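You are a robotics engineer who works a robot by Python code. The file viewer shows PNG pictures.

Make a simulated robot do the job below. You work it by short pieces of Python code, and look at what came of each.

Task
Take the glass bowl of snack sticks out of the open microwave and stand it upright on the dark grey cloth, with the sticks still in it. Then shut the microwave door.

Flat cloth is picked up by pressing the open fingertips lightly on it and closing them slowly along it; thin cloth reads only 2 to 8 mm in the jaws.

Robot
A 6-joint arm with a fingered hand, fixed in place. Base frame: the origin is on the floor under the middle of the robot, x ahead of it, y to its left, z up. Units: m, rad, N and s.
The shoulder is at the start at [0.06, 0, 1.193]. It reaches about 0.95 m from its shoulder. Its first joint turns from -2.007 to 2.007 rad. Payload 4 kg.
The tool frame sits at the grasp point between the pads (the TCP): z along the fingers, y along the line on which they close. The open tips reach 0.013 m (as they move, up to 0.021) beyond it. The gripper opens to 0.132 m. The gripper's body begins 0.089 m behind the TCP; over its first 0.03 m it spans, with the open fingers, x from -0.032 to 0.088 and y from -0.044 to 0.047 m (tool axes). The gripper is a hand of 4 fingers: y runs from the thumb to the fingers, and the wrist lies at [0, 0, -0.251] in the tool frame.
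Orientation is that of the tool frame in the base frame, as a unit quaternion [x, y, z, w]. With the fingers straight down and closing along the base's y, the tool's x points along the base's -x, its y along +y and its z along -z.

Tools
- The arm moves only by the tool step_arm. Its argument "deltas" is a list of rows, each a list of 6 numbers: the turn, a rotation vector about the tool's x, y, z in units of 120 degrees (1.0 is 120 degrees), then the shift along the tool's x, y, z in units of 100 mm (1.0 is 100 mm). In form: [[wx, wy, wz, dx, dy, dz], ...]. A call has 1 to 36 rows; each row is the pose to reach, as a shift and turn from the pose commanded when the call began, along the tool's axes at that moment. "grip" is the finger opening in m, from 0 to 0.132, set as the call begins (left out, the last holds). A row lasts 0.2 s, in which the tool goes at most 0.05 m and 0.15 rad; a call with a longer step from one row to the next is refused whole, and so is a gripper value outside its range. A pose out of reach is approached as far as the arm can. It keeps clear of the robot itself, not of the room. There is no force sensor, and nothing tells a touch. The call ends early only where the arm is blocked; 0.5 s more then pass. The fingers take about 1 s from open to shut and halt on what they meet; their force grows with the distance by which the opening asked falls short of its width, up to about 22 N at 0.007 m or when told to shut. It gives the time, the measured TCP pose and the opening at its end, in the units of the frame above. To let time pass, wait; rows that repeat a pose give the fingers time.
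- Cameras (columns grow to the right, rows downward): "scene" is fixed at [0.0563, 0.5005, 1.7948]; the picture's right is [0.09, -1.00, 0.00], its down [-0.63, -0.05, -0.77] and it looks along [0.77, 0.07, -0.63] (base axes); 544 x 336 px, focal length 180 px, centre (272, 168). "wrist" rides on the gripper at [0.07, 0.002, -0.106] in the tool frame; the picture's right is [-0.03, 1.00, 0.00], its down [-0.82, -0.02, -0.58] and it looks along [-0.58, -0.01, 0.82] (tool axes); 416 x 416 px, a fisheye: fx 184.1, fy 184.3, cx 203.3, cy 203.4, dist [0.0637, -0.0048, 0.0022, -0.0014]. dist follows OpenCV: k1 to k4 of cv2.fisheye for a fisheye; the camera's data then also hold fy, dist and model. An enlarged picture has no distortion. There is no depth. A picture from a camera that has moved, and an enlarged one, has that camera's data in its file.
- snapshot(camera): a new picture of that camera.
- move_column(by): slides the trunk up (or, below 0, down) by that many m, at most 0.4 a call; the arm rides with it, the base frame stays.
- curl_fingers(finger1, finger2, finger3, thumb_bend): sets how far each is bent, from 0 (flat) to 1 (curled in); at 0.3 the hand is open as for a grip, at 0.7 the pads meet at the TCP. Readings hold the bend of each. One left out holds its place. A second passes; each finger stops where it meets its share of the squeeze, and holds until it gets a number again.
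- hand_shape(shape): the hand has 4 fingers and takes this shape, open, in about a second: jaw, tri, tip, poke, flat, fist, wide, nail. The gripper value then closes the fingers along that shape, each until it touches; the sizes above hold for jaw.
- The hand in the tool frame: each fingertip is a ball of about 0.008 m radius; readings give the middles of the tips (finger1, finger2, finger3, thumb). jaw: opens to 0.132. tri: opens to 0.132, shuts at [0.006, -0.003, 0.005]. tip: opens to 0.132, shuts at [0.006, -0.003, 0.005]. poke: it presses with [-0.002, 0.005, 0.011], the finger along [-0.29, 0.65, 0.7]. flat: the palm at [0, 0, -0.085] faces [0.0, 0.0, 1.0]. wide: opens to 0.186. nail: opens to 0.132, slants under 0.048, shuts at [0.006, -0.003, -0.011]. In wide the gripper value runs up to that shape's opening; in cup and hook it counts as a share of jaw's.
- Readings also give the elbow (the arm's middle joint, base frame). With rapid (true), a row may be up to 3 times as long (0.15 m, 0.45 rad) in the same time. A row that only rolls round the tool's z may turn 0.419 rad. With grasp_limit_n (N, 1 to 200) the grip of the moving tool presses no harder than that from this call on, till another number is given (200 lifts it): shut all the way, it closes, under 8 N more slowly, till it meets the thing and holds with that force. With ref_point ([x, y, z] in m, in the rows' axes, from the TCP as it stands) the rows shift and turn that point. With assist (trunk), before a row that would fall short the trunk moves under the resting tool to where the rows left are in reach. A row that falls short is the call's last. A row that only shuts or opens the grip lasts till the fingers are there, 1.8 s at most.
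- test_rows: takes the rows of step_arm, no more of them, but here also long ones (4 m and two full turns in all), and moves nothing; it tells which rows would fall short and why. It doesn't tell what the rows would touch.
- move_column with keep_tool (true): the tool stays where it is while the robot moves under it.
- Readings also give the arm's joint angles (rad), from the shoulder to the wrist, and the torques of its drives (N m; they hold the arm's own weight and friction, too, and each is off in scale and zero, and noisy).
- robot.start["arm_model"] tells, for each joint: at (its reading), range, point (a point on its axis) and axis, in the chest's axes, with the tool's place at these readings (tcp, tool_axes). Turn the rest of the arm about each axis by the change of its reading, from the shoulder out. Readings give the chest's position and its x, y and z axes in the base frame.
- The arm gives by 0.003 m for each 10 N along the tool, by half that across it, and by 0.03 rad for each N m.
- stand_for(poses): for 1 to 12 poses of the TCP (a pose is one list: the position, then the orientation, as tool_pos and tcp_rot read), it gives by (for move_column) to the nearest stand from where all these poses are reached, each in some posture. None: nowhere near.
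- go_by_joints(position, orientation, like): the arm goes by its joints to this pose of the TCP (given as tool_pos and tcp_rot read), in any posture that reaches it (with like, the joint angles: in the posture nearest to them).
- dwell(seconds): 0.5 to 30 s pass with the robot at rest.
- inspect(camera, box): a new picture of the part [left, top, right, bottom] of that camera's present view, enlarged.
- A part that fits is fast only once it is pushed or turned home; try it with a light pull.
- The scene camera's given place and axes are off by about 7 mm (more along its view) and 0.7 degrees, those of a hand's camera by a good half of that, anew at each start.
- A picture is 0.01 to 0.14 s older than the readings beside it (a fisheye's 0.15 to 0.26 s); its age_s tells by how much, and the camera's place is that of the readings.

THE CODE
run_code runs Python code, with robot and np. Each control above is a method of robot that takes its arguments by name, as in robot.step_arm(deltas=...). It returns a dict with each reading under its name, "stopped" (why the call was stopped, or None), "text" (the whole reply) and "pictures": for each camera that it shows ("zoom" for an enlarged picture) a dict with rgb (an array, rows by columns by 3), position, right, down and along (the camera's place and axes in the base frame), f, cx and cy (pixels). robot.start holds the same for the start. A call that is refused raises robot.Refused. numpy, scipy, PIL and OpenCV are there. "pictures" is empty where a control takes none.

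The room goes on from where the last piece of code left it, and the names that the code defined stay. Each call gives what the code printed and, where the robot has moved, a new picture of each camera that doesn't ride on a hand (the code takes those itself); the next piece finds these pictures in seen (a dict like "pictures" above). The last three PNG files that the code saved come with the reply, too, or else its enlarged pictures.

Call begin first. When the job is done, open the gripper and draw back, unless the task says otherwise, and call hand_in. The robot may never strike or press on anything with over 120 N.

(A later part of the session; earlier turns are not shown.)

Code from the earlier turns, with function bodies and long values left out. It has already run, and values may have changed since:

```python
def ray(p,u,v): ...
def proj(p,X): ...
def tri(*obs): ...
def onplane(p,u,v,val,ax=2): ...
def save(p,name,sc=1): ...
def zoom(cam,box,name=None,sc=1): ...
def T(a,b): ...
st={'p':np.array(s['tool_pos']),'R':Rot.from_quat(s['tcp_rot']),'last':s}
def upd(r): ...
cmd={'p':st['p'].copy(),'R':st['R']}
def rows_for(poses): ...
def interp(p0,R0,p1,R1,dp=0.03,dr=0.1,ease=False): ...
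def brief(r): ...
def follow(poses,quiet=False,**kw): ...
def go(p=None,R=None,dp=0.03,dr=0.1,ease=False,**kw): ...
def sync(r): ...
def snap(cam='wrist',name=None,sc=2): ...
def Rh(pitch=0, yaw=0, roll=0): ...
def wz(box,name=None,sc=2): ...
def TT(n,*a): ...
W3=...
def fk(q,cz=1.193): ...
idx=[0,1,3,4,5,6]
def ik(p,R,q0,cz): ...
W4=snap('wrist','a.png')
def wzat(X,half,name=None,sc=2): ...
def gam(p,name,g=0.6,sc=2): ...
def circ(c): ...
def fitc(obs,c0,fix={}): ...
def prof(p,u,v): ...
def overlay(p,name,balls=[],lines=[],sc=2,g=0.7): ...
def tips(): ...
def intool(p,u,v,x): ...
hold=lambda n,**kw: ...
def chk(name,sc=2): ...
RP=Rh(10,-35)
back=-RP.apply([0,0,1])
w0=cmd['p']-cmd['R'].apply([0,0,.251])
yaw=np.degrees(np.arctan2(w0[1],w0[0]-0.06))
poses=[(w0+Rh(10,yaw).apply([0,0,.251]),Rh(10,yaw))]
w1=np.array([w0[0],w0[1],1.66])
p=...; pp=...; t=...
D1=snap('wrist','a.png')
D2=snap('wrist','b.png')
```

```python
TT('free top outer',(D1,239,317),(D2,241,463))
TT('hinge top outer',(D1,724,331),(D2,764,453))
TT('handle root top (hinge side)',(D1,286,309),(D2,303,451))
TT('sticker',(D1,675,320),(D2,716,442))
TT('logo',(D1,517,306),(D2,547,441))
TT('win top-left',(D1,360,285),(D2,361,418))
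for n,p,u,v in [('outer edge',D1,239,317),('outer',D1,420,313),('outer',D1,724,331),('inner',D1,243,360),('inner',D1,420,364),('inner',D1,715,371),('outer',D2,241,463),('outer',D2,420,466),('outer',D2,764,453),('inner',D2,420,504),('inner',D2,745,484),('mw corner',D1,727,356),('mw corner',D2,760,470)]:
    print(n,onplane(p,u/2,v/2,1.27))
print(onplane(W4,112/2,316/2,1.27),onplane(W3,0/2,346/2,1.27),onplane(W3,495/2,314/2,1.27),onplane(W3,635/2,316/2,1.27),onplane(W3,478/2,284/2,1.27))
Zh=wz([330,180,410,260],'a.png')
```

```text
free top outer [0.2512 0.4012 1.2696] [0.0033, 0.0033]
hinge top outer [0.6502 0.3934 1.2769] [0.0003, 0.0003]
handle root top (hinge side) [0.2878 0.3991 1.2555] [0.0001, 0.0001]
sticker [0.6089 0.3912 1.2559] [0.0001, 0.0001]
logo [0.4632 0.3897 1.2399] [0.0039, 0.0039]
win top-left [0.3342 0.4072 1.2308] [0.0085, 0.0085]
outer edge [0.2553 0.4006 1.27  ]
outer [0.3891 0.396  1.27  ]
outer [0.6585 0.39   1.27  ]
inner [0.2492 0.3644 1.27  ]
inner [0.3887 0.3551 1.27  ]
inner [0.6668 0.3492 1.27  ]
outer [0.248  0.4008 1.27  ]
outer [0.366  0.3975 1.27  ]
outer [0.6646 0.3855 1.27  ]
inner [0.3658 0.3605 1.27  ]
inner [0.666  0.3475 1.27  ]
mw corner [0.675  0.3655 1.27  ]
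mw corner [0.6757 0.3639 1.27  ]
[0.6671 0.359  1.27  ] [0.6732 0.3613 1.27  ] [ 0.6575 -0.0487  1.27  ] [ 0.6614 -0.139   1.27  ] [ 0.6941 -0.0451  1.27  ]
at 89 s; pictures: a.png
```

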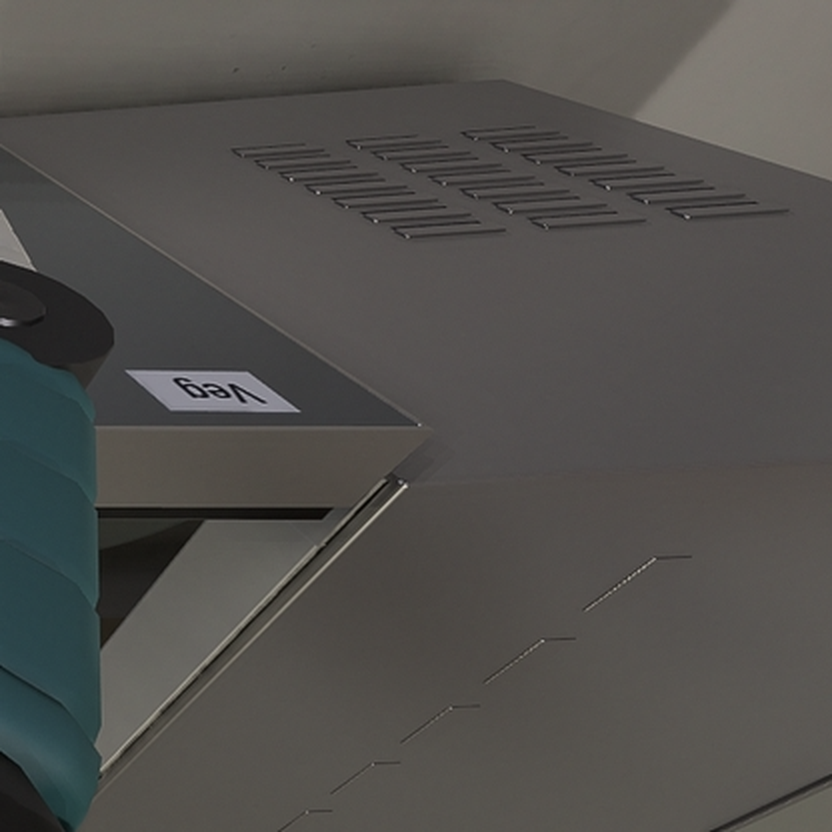

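```python
H=np.array([0.662,0.363,0]); 
def dpose(phi,gap=0.0,sr=0.30,z=1.232):
    f=np.radians(phi); u=np.array([np.cos(f),np.sin(f),0]); n=np.array([np.sin(f),-np.cos(f),0])
    tilt=np.interp(phi,[178,200,260],[12,14,35])
    t=np.radians(tilt); off=0.018*np.cos(t)+0.005*np.sin(t)+0.008
    return H+sr*u+(0.024+off+gap)*n+[0,0,z],Rh(90+tilt,phi-90)
hold(1,grip=0.0,grasp_limit_n=15)
p0,R0=dpose(178,0.025)
pp=interp(cmd['p'],cmd['R'],p0+[0,0,0.09],R0,dp=0.02)
pp+=interp(*pp[-1],p0,R0,dp=0.02)
arc=[dpose(f) for f in np.linspace(178,272.6,20)]
print(robot.test_rows(deltas=rows_for(pp+arc))['text'])
q=st['last']['joint angles']
for p,R in [pp[-1]]+arc[::2]+arc[-1:]:
    q,e=ik(p,R,q,1.26); P,_=fk(q,1.26); print(p,q[idx].round(2),round(e,4),P[5].round(3))
```

```text
t 94.3 pos [0.3607, 0.4906, 1.3294] q [0.708, 0.706, -0.001, -0.001] w 0.0 stopped None
   joints [-1.019, 0.684, 0.0, 0.871, 0.002, 1.587, 1.023] tq [0.09, -20.81, -0.01, -5.62, 0.04, 0.03, 0.0] elbow [0.2043, 0.2352, 1.5375] chest z 1.2609
   err [ 0.0007  0.0006 -0.0006] [-0.      0.1621 -0.1621]
every row is in reach
fingertips at the last pose, as now bent (base frame): [[0.615, 0.064, 1.218], [0.644, 0.067, 1.238], [0.645, 0.057, 1.238], [0.615, 0.054, 1.217]]
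[0.3648 0.4491 1.232 ] [-1.02  0.73  1.11 -0.1   1.48  1.08] 0.0 [0.367 0.501 1.478]
[0.364  0.4241 1.232 ] [-1.    0.67  1.24 -0.11  1.41  1.06] 0.0 [0.366 0.476 1.478]
[0.3579 0.3716 1.232 ] [-0.97  0.53  1.49 -0.16  1.28  0.89] 0.0 [0.35  0.427 1.477]
[0.361  0.3189 1.232 ] [-0.93  0.42  1.69 -0.21  1.17  0.71] 0.0 [0.342 0.376 1.476]
[0.3731 0.2675 1.232 ] [-0.87  0.34  1.84 -0.31  1.09  0.54] 0.0 [0.339 0.332 1.473]
[0.394 0.219 1.232] [-0.8   0.28  1.96 -0.42  1.    0.39] 0.0 [0.341 0.288 1.468]
[0.423  0.1747 1.232 ] [-0.7   0.23  2.06 -0.55  0.87  0.23] 0.0 [0.348 0.243 1.462]
[0.4594 0.1361 1.232 ] [-0.58  0.21  2.12 -0.68  0.73  0.07] 0.0 [0.362 0.197 1.455]
[0.5019 0.1044 1.232 ] [-0.44  0.21  2.14 -0.8   0.55 -0.1 ] 0.0 [0.383 0.153 1.448]
[0.5494 0.0805 1.232 ] [-0.31  0.25  2.12 -0.88  0.37 -0.28] 0.0 [0.411 0.111 1.44 ]
[0.6    0.0653 1.232 ] [-0.18  0.32  2.01 -0.54  0.24 -0.86] 0.0 [0.456 0.071 1.438]
[0.626  0.0611 1.232 ] [-0.13  0.37  1.93 -0.2   0.24 -1.31] 0.0 [0.482 0.054 1.438]
at 94 s; pictures: scene
```

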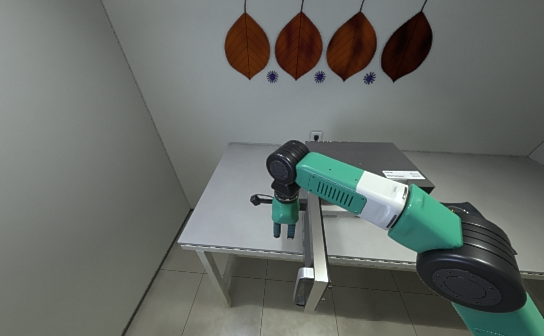

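```python
def dpose(phi,gap=0.0,sr=0.30,z=1.232):
    f=np.radians(phi); u=np.array([np.cos(f),np.sin(f),0]); n=np.array([np.sin(f),-np.cos(f),0])
    tilt=np.interp(phi,[178,200,260],[12,14,25])
    t=np.radians(tilt); off=0.018*np.cos(t)+0.005*np.sin(t)+0.008
    return H+sr*u+(0.024+off+gap)*n+[0,0,z],Rh(90+tilt,phi-90)
follow(pp); robot.dwell(seconds=0.5)
D3=snap('wrist','a.png')
follow(interp(cmd['p'],cmd['R'],*dpose(178),dp=0.005)+[dpose(f) for f in np.linspace(178,190,13)[1:]])
robot.dwell(seconds=0.5)
D4=snap('wrist','b.png'); zoom('scene',[265,165,405,325],'c.png',2)
```

```text
t 96.4 pos [0.3653, 0.4485, 1.2317] q [0.716, 0.69, -0.076, 0.071] w 0.0 stopped None
   joints [-1.021, 0.735, 0.0, 1.114, -0.099, 1.475, 1.075] tq [0.09, -21.86, -0.02, -5.65, -0.06, 0.19, 0.01] elbow [0.2121, 0.2453, 1.5263] chest z 1.2609
   err [ 0.0005 -0.0006 -0.0003] [ 0.0658  0.1816 -0.1381]
t 100.7 pos [0.3593, 0.361, 1.2319] q [0.64, 0.76, -0.073, 0.086] w 0.0 stopped None
   joints [-0.963, 0.51, 0.0, 1.539, -0.166, 1.257, 0.857] tq [-0.26, -18.08, -0.02, -5.37, -0.21, 0.17, 0.05] elbow [0.1874, 0.1823, 1.5822] chest z 1.2609
   err [ 0.0015  0.0002 -0.0001] [ 0.1257  0.0731 -0.2076]
at 101 s; pictures: scene, a.png, b.png, c.png
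```

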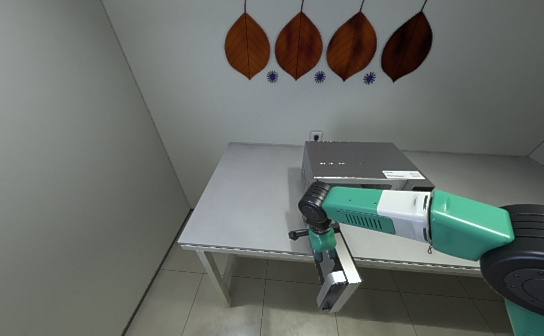

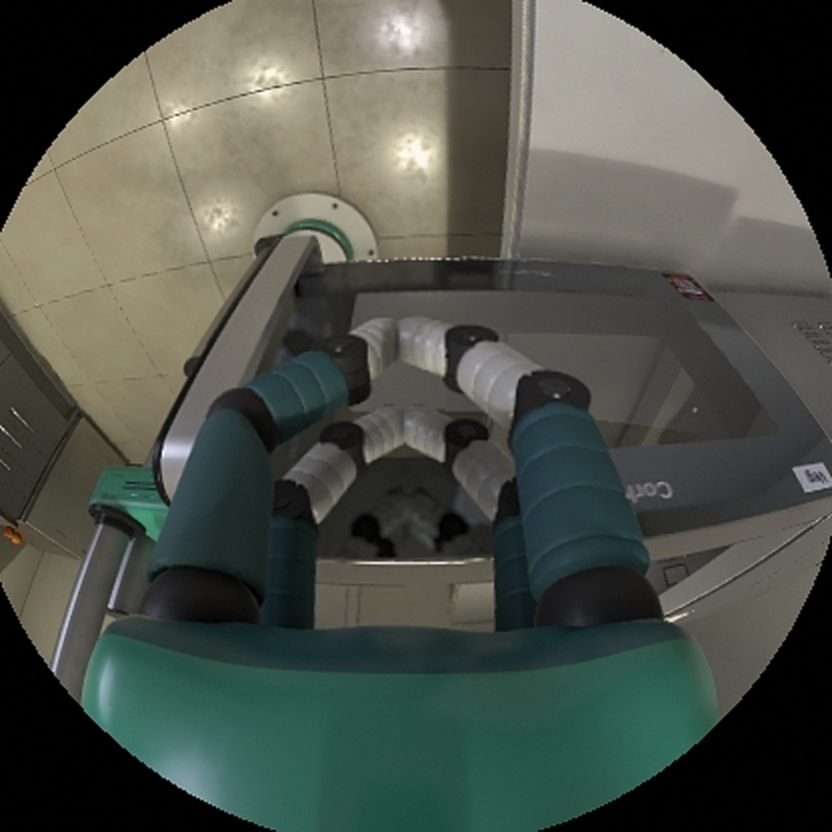

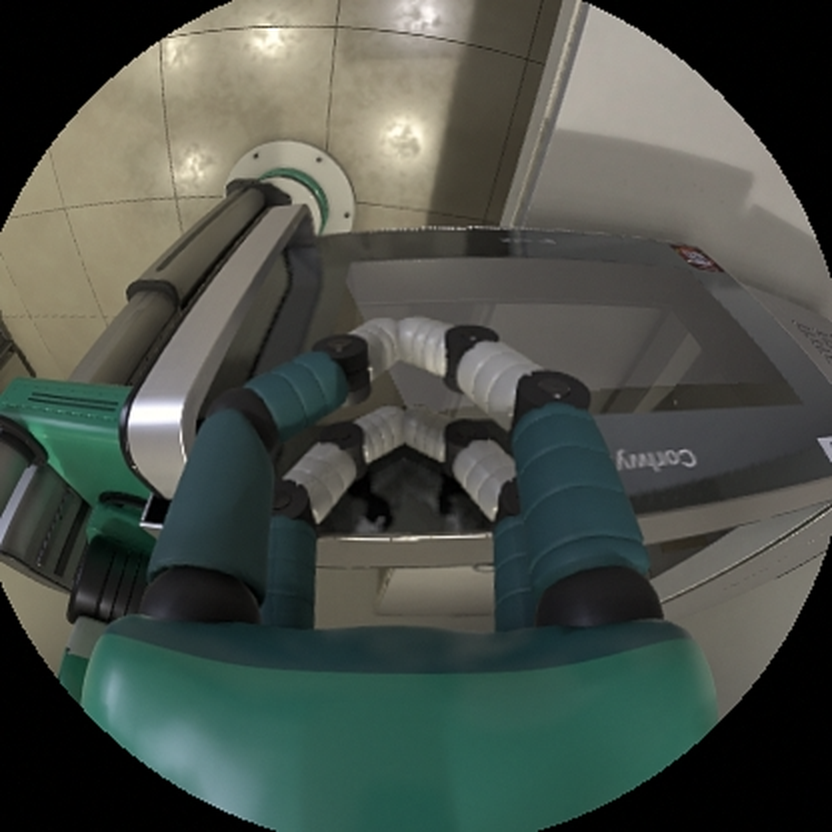

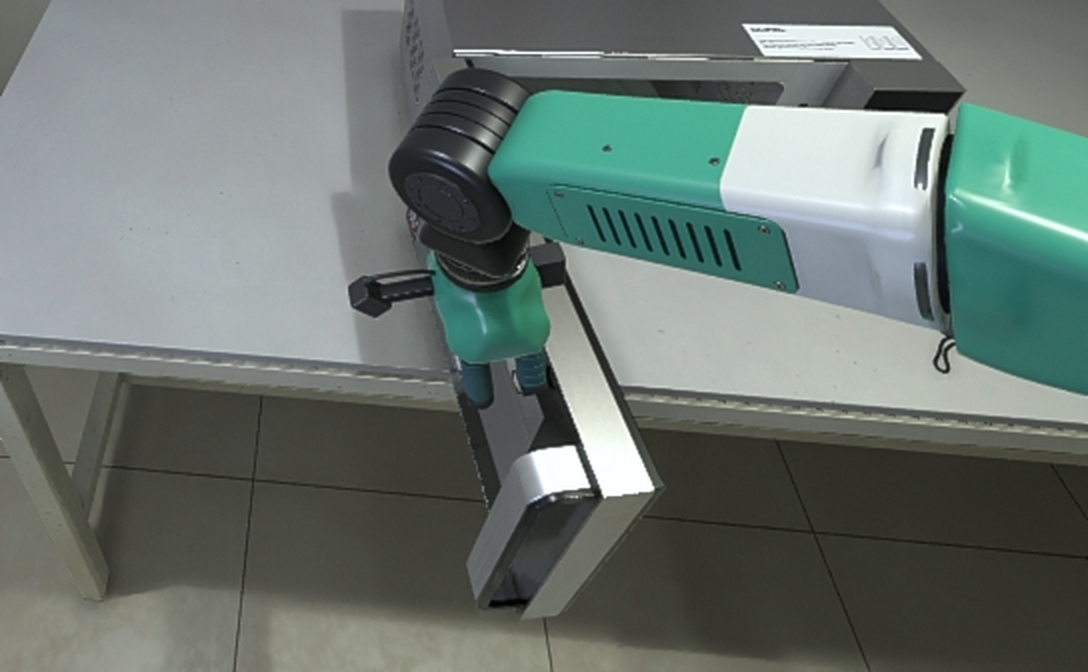

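```python
ts=np.arange(1,37)/36; ts=0.5*ts+0.5*(3*ts**2-2*ts**3)
follow([dpose(190+72*t) for t in ts])
robot.dwell(seconds=0.5)
D5=snap('wrist','b.png'); Zc=zoom('scene',[295,130,445,260],'c.png',2)
```

```text
t 108.9 pos [0.572, 0.0727, 1.2311] q [0.068, 0.974, -0.014, 0.215] w 0.0 stopped None
   joints [-0.213, 0.319, 0.0, 1.927, -0.304, 0.504, -0.979] tq [0.11, -13.85, 0.0, -5.76, -0.18, -0.37, -0.02] elbow [0.2155, 0.0325, 1.6175] chest z 1.2609
   err [ 0.0017 -0.0002 -0.0009] [0.1273 0.0955 0.0377]
at 109 s; pictures: scene, b.png, c.png
```

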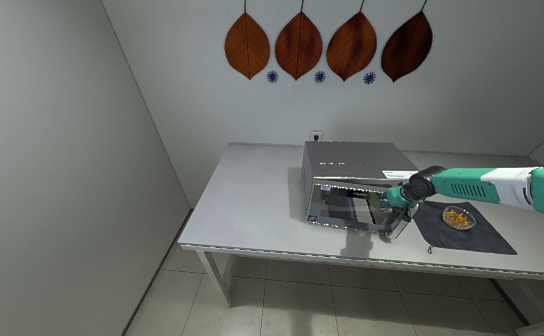

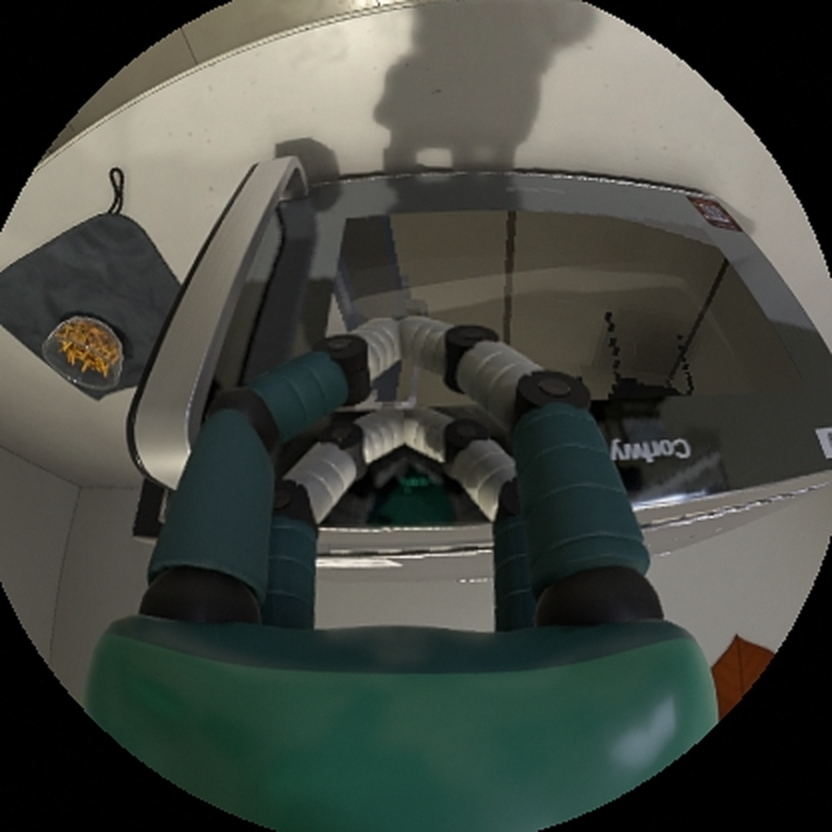

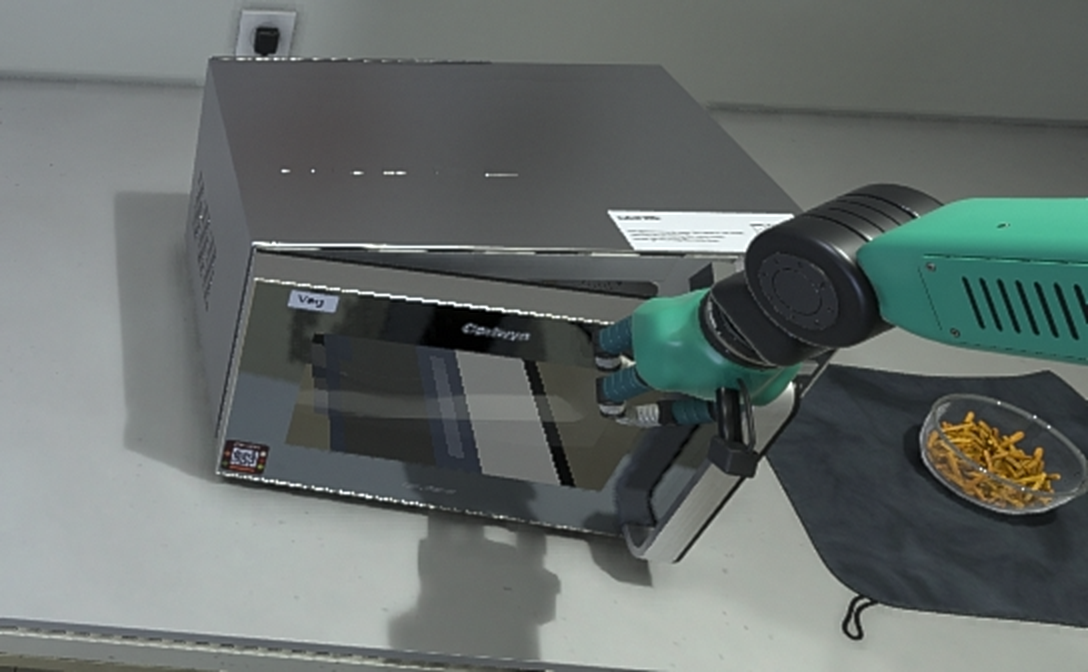

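```python
follow([dpose(f) for f in np.linspace(262,267,6)[1:]])
t0=st['last']['joint torques'][5]
for f in np.arange(267.5,273.1,0.5):
    r=follow([dpose(f)],quiet=True); print(f,r['tool_pos'],(st['p']-cmd['p']).round(4),r['joint torques'])
    if abs(r['joint torques'][5]-t0)>3.5 or r['stopped']: break
robot.dwell(seconds=0.5)
D6=snap('wrist','b.png'); Zc=zoom('scene',[295,155,445,245],'c.png',2)
```

```text
t 110.9 pos [0.5975, 0.0662, 1.2327] q [0.026, 0.976, -0.006, 0.215] w 0.0 stopped None
   joints [-0.162, 0.37, 0.0, 1.843, -0.183, 0.513, -1.215] tq [-0.06, -15.4, -0.03, -5.32, -0.02, -0.45, -0.01] elbow [0.2312, 0.0293, 1.6101] chest z 1.2609
   err [0.0016 0.0001 0.0007] [-0.0224  0.1544 -0.0587]
267.5 [0.5999, 0.0662, 1.2322] [0.0014 0.0007 0.0002] [0.22, -15.3, -0.2, -5.83, 0.01, -0.38, -0.03]
268.0 [0.6021, 0.065, 1.2317] [ 0.001   0.0001 -0.0003] [0.2, -15.42, -0.04, -5.73, 0.01, -0.34, 0.0]
268.5 [0.6039, 0.0643, 1.2326] [ 0.0002 -0.0001  0.0006] [0.3, -15.33, 0.03, -5.89, 0.01, -0.33, -0.01]
269.0 [0.6076, 0.0634, 1.233] [ 0.0013 -0.0005  0.001 ] [0.34, -15.7, -0.06, -5.75, 0.01, -0.33, -0.02]
269.5 [0.6098, 0.0634, 1.2332] [ 0.0008 -0.0001  0.0012] [0.27, -15.64, -0.02, -5.85, 0.02, -0.36, -0.03]
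270.0 [0.6116, 0.0629, 1.2327] [ 0.     -0.0001  0.0007] [0.47, -15.79, -0.03, -5.82, 0.02, -0.34, -0.04]
270.5 [0.6153, 0.0627, 1.2313] [ 0.0011  0.0001 -0.0007] [0.16, -16.12, 0.01, -6.03, 0.04, -0.34, -0.01]
271.0 [0.618, 0.0621, 1.2315] [ 0.0012 -0.0001 -0.0005] [0.18, -16.56, 0.0, -5.34, 0.04, -0.52, -0.02]
271.5 [0.6182, 0.0616, 1.2327] [-0.0012 -0.0002  0.0007] [0.24, -16.12, 0.1, -7.26, 0.01, -1.19, -0.03]
272.0 [0.6183, 0.0613, 1.2328] [-0.0038 -0.0001  0.0008] [0.39, -16.87, -0.03, -9.13, -0.35, -2.21, 0.05]
272.5 [0.6191, 0.0604, 1.2328] [-0.0056 -0.0007  0.0008] [1.35, -16.97, 0.06, -11.05, -0.34, -3.43, 0.03]
273.0 [0.6192, 0.06, 1.2329] [-0.0081 -0.0008  0.0009] [1.47, -17.06, -0.02, -13.44, -0.44, -4.8, 0.0]
at 118 s; pictures: scene, b.png, c.png
```

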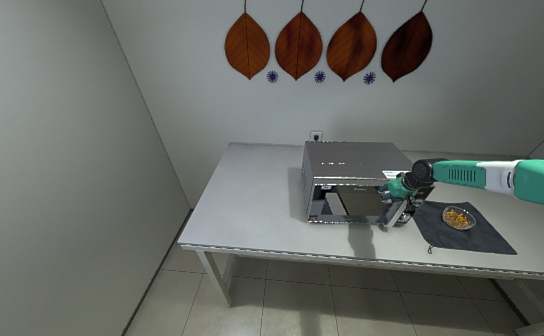

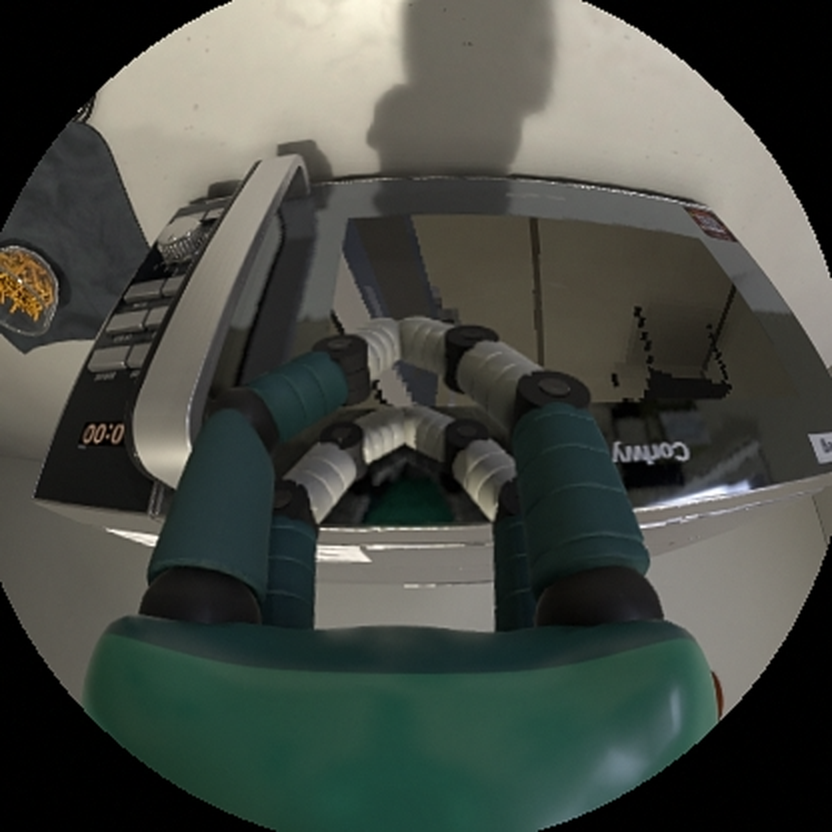

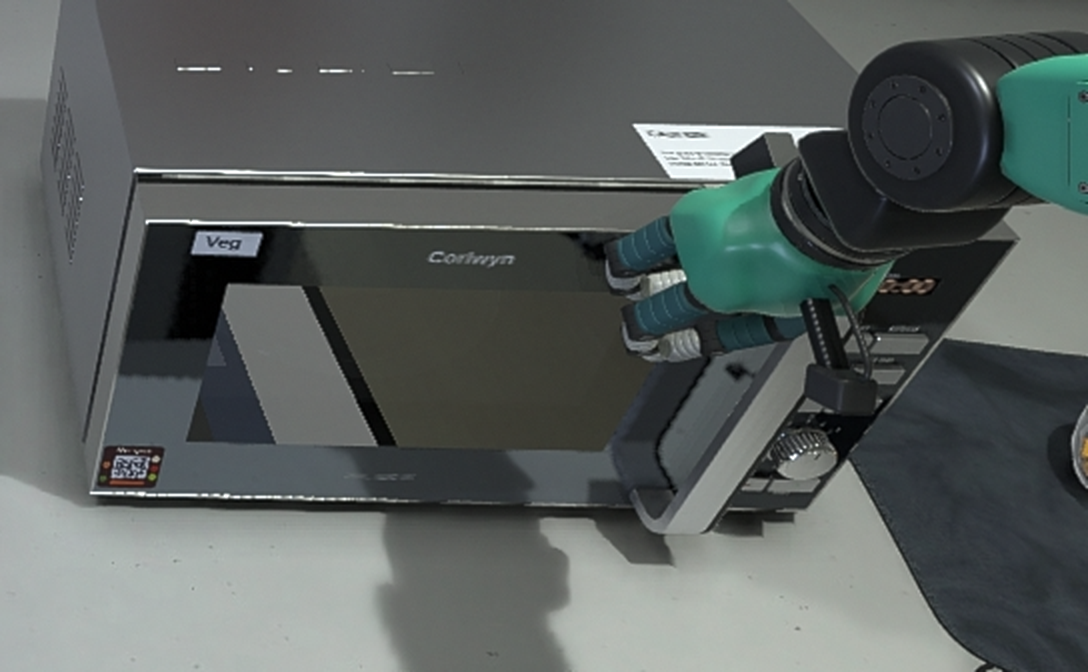

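```python
p,R=dpose(271,0.03); go(p,R,dp=0.008); 
go(p+[0,0,0.11],R,dp=0.02,grip=0.13)
go([0.72,0.0,1.36],Rh(90,180),dp=0.025); robot.dwell(seconds=0.5)
E1=snap('wrist','a.png')
E1z=wzat([0.675,-0.045,1.27],45,'b.png'); 
Zc=zoom('scene',[295,155,445,245],'c.png',2)
```

```text
t 119.4 pos [0.5878, 0.0613, 1.2329] q [-0.009, 0.976, 0.004, 0.217] w 0.0 stopped None
   joints [-0.138, 0.342, 0.0, 1.888, -0.105, 0.476, -1.368] tq [0.51, -14.93, 0.09, -5.59, 0.05, -0.3, -0.07] elbow [0.2248, 0.0211, 1.6131] chest z 1.2596
   err [ 0.001  -0.0003  0.0009] [ 0.2249 -0.0681  0.1062]
t 121.0 pos [0.5882, 0.0624, 1.3415] q [-0.009, 0.976, 0.003, 0.217] w 0.1295 stopped None
   joints [-0.14, 0.243, 0.0, 1.651, -0.068, 0.815, -1.414] tq [0.06, -14.12, -0.02, -6.49, -0.03, -0.33, -0.03] elbow [0.1891, 0.0217, 1.629] chest z 1.2595
   err [ 0.0014  0.0008 -0.0005] [ 0.113  -0.0691  0.0814]
t 122.8 pos [0.689, 0.0145, 1.3555] q [-0.002, 0.999, 0.001, 0.053] w 0.1295 stopped None
   joints [-0.024, 0.906, 0.0, 0.335, -0.002, 1.794, -1.552] tq [-0.29, -23.01, 0.22, -5.06, -0.06, -0.13, 0.05] elbow [0.3895, 0.0096, 1.4729] chest z 1.2631
   err [-0.031   0.0145 -0.0045] [ 0.1146 -6.0737  0.2292]
at 123 s; pictures: scene, a.png, b.png, c.png
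```

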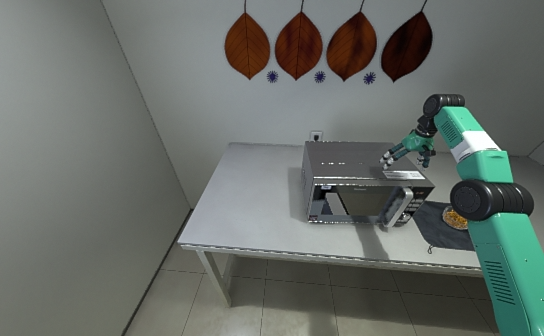

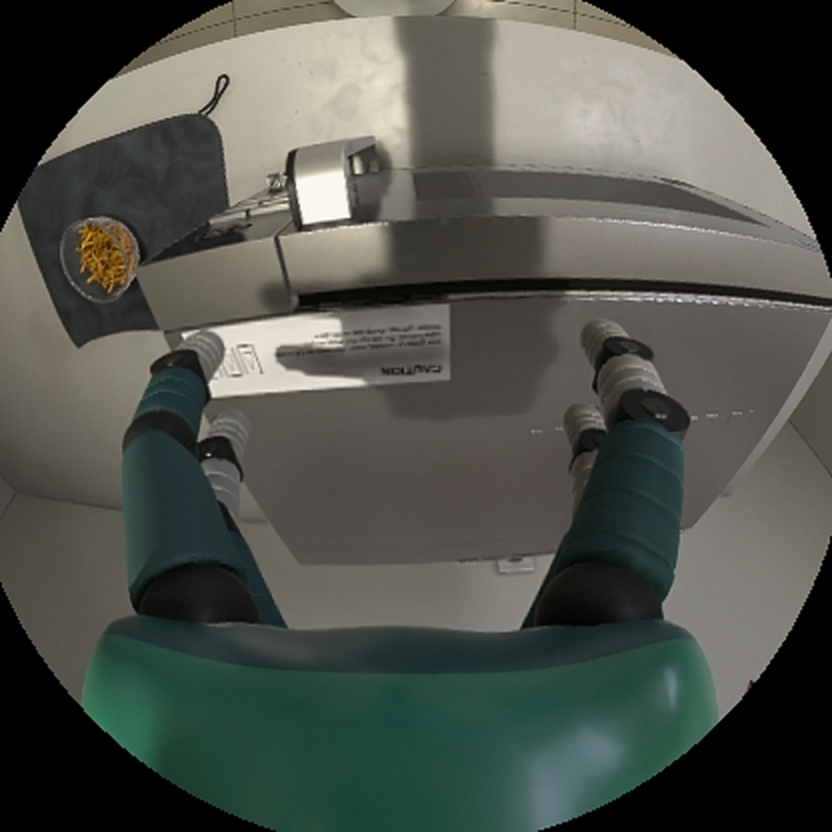

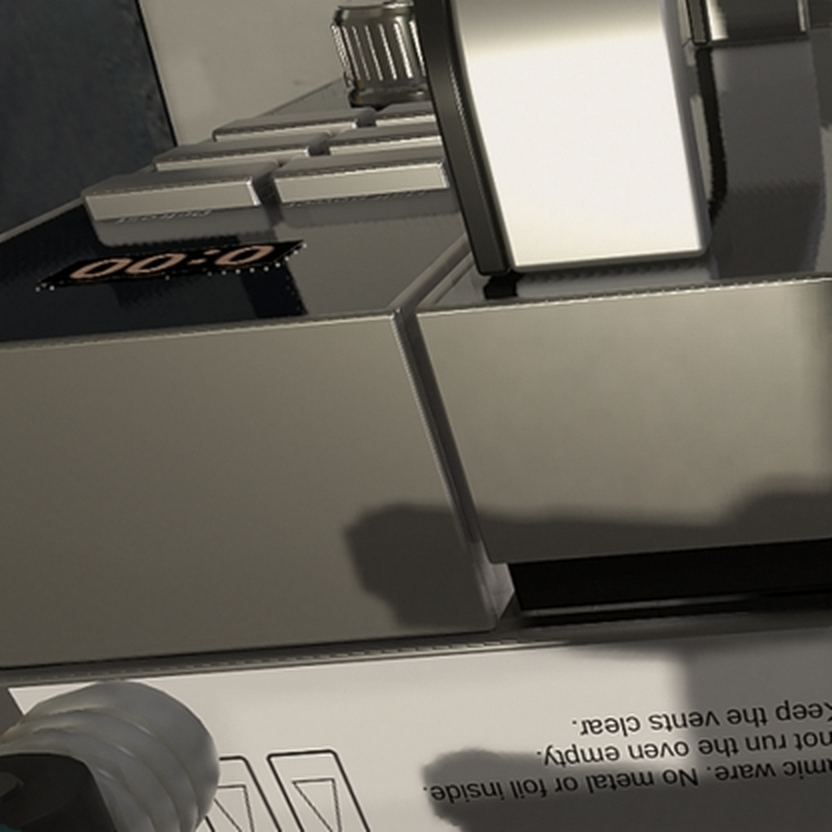

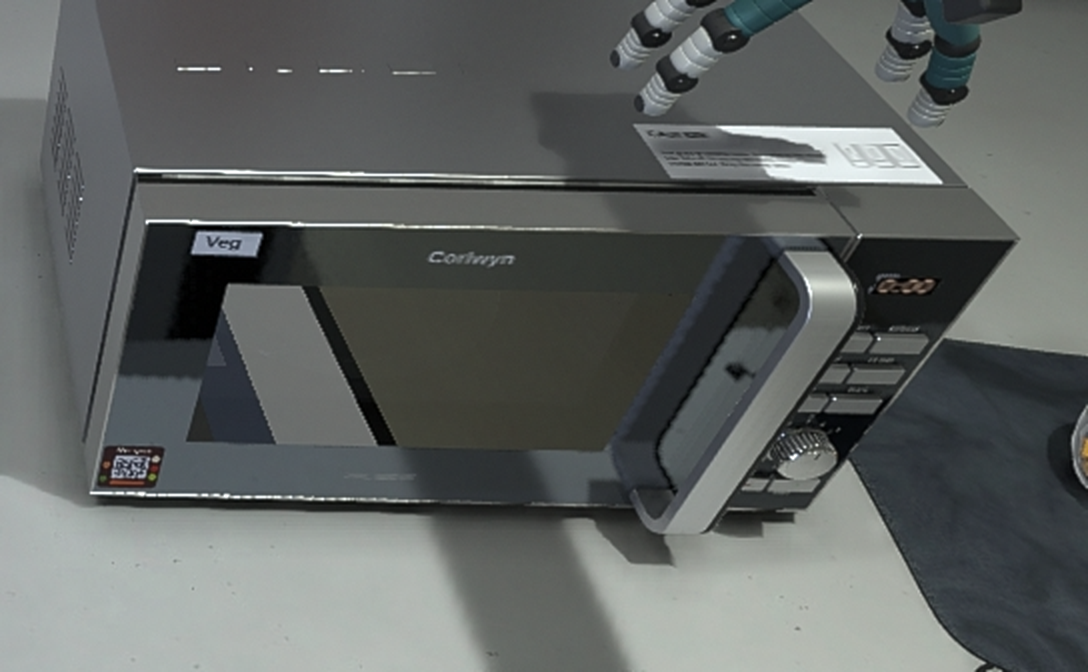

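```python
print(st['last']['text'][:200])
for n,p,u,v in [('panel front corner',E1z,396,315),('panel front',E1z,10,346),('door front corner',E1z,418,314),('door front',E1z,825,281),('door front',E1,560,219),('door front',E1,780,245),('body',E1,560,294),('body',E1,780,305),('body',E1z,500,645)]:
    print(n,onplane(p,u/2,v/2,1.27))
cmd['p']=st['p'].copy(); cmd['R']=st['R']
go(cmd['p']+[-0.03,0,0.0],None,dp=0.015)
cmd['p']=st['p'].copy(); cmd['R']=st['R']
go([0.42,-0.20,1.40],Rh(90,180),dp=0.03,grip=0.132)
robot.dwell(seconds=2)
F=snap('wrist','a.png'); wzat([0.70,-0.40,1.02],45,'b.png')
go([0.36,0.10,1.42],Rh(90,180),dp=0.03)
zoom('scene',[290,130,530,280],'c.png',2)
```

```text
time_s: 122.8
tool_pos: [0.689, 0.0145, 1.3555]
tcp_rot: [-0.002, 0.999, 0.001, 0.053]
gripper_width: 0.1295
shape: jaw
bend: [0.31, 0.3, 0.31, 0.31]
fingertips: [[0.0173, 0.0722, 0.0055], [-0.0181, 0
panel front corner [ 0.654  -0.0508  1.27  ]
panel front [ 0.6566 -0.1017  1.27  ]
door front corner [ 0.6539 -0.0479  1.27  ]
door front [0.6511 0.0043 1.27  ]
door front [0.6462 0.0933 1.27  ]
door front [0.6364 0.2572 1.27  ]
body [0.6881 0.1011 1.27  ]
body [0.6783 0.2847 1.27  ]
body [ 0.6998 -0.048   1.27  ]
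t 124.4 pos [0.6586, 0.014, 1.3542] q [-0.002, 0.999, 0.001, 0.054] w 0.1295 stopped None
   joints [-0.024, 0.689, 0.0, 0.789, -0.002, 1.555, -1.55] tq [-0.09, -20.7, 0.12, -5.95, -0.01, 0.04, 0.0] elbow [0.3383, 0.0087, 1.5387] chest z 1.2631
   err [-0.0004 -0.0005 -0.0013] [ 0.0002 -0.1144 -0.0001]
t 127.0 pos [0.4207, -0.1982, 1.4016] q [-0.003, 1.0, 0.003, 0.0] w 0.1313 stopped None
   joints [0.504, 0.188, 0.0, 1.457, 0.003, 1.496, -2.077] tq [-0.38, -12.76, 0.02, -5.5, -0.09, 0.1, 0.03] elbow [0.1598, -0.0534, 1.6365] chest z 1.2631
   err [0.0007 0.0018 0.0016] [ 0.3438 -0.      0.3438]
t 131.8 pos [0.3615, 0.1004, 1.4214] q [-0.002, 1.0, 0.002, 0.0] w 0.1313 stopped None
   joints [-0.325, -0.056, 0.0, 1.686, 0.0, 1.511, -1.25] tq [0.26, -7.14, 0.12, -5.79, 0.08, -0.01, -0.02] elbow [0.0763, 0.0017, 1.6539] chest z 1.2631
   err [0.0015 0.0004 0.0014] [ 0.2292 -0.      0.2292]
at 132 s; pictures: scene, a.png, b.png, c.png
```

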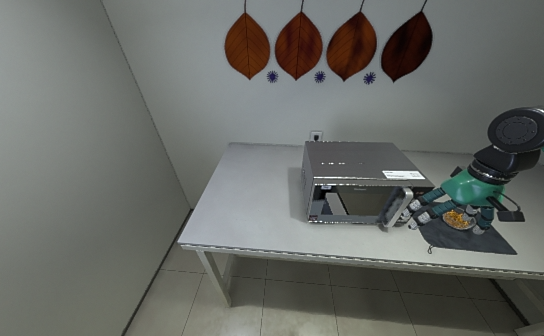

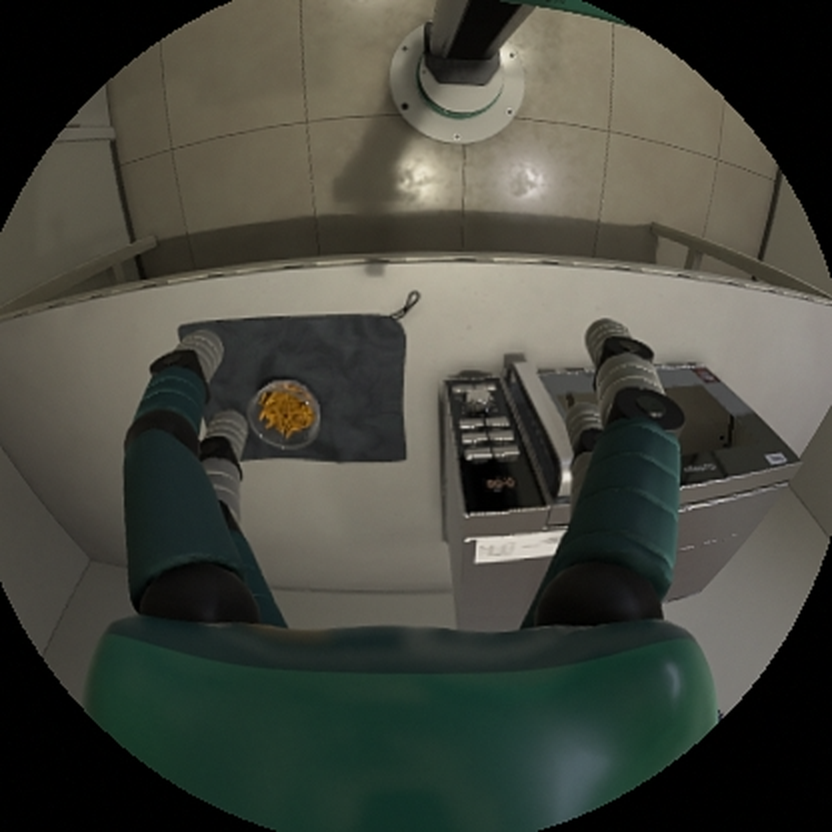

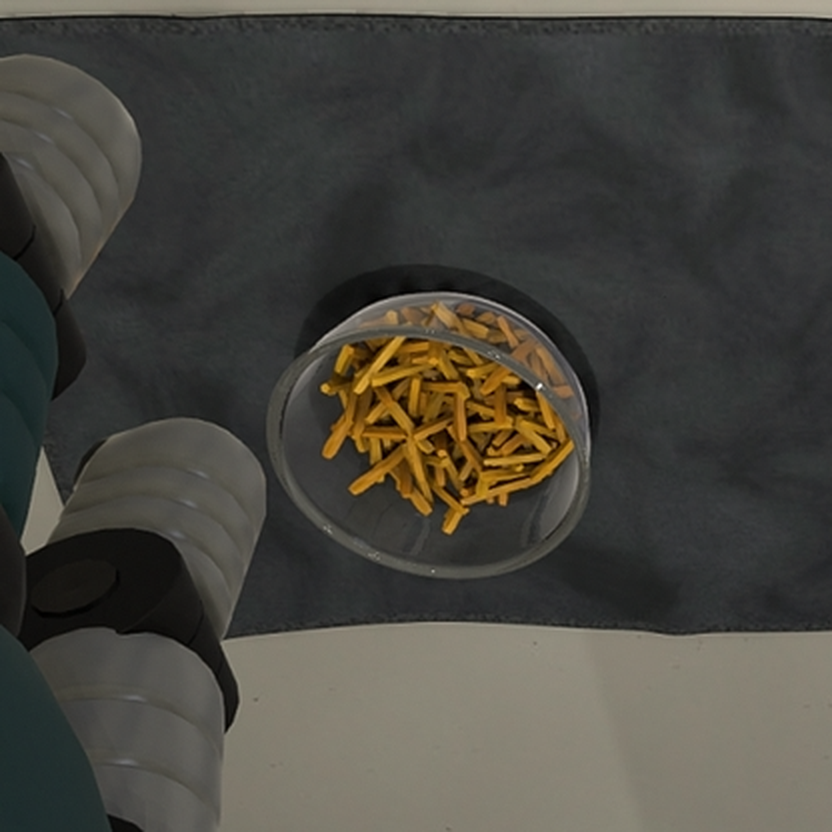

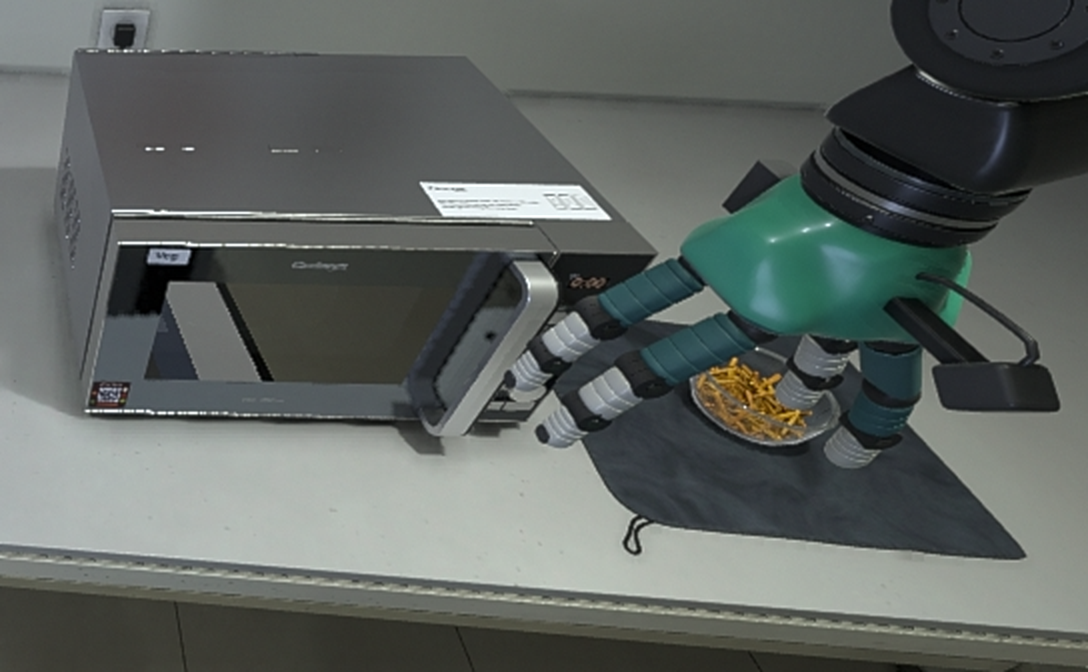

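Request:
hand_in()

```text
Handed in.
```

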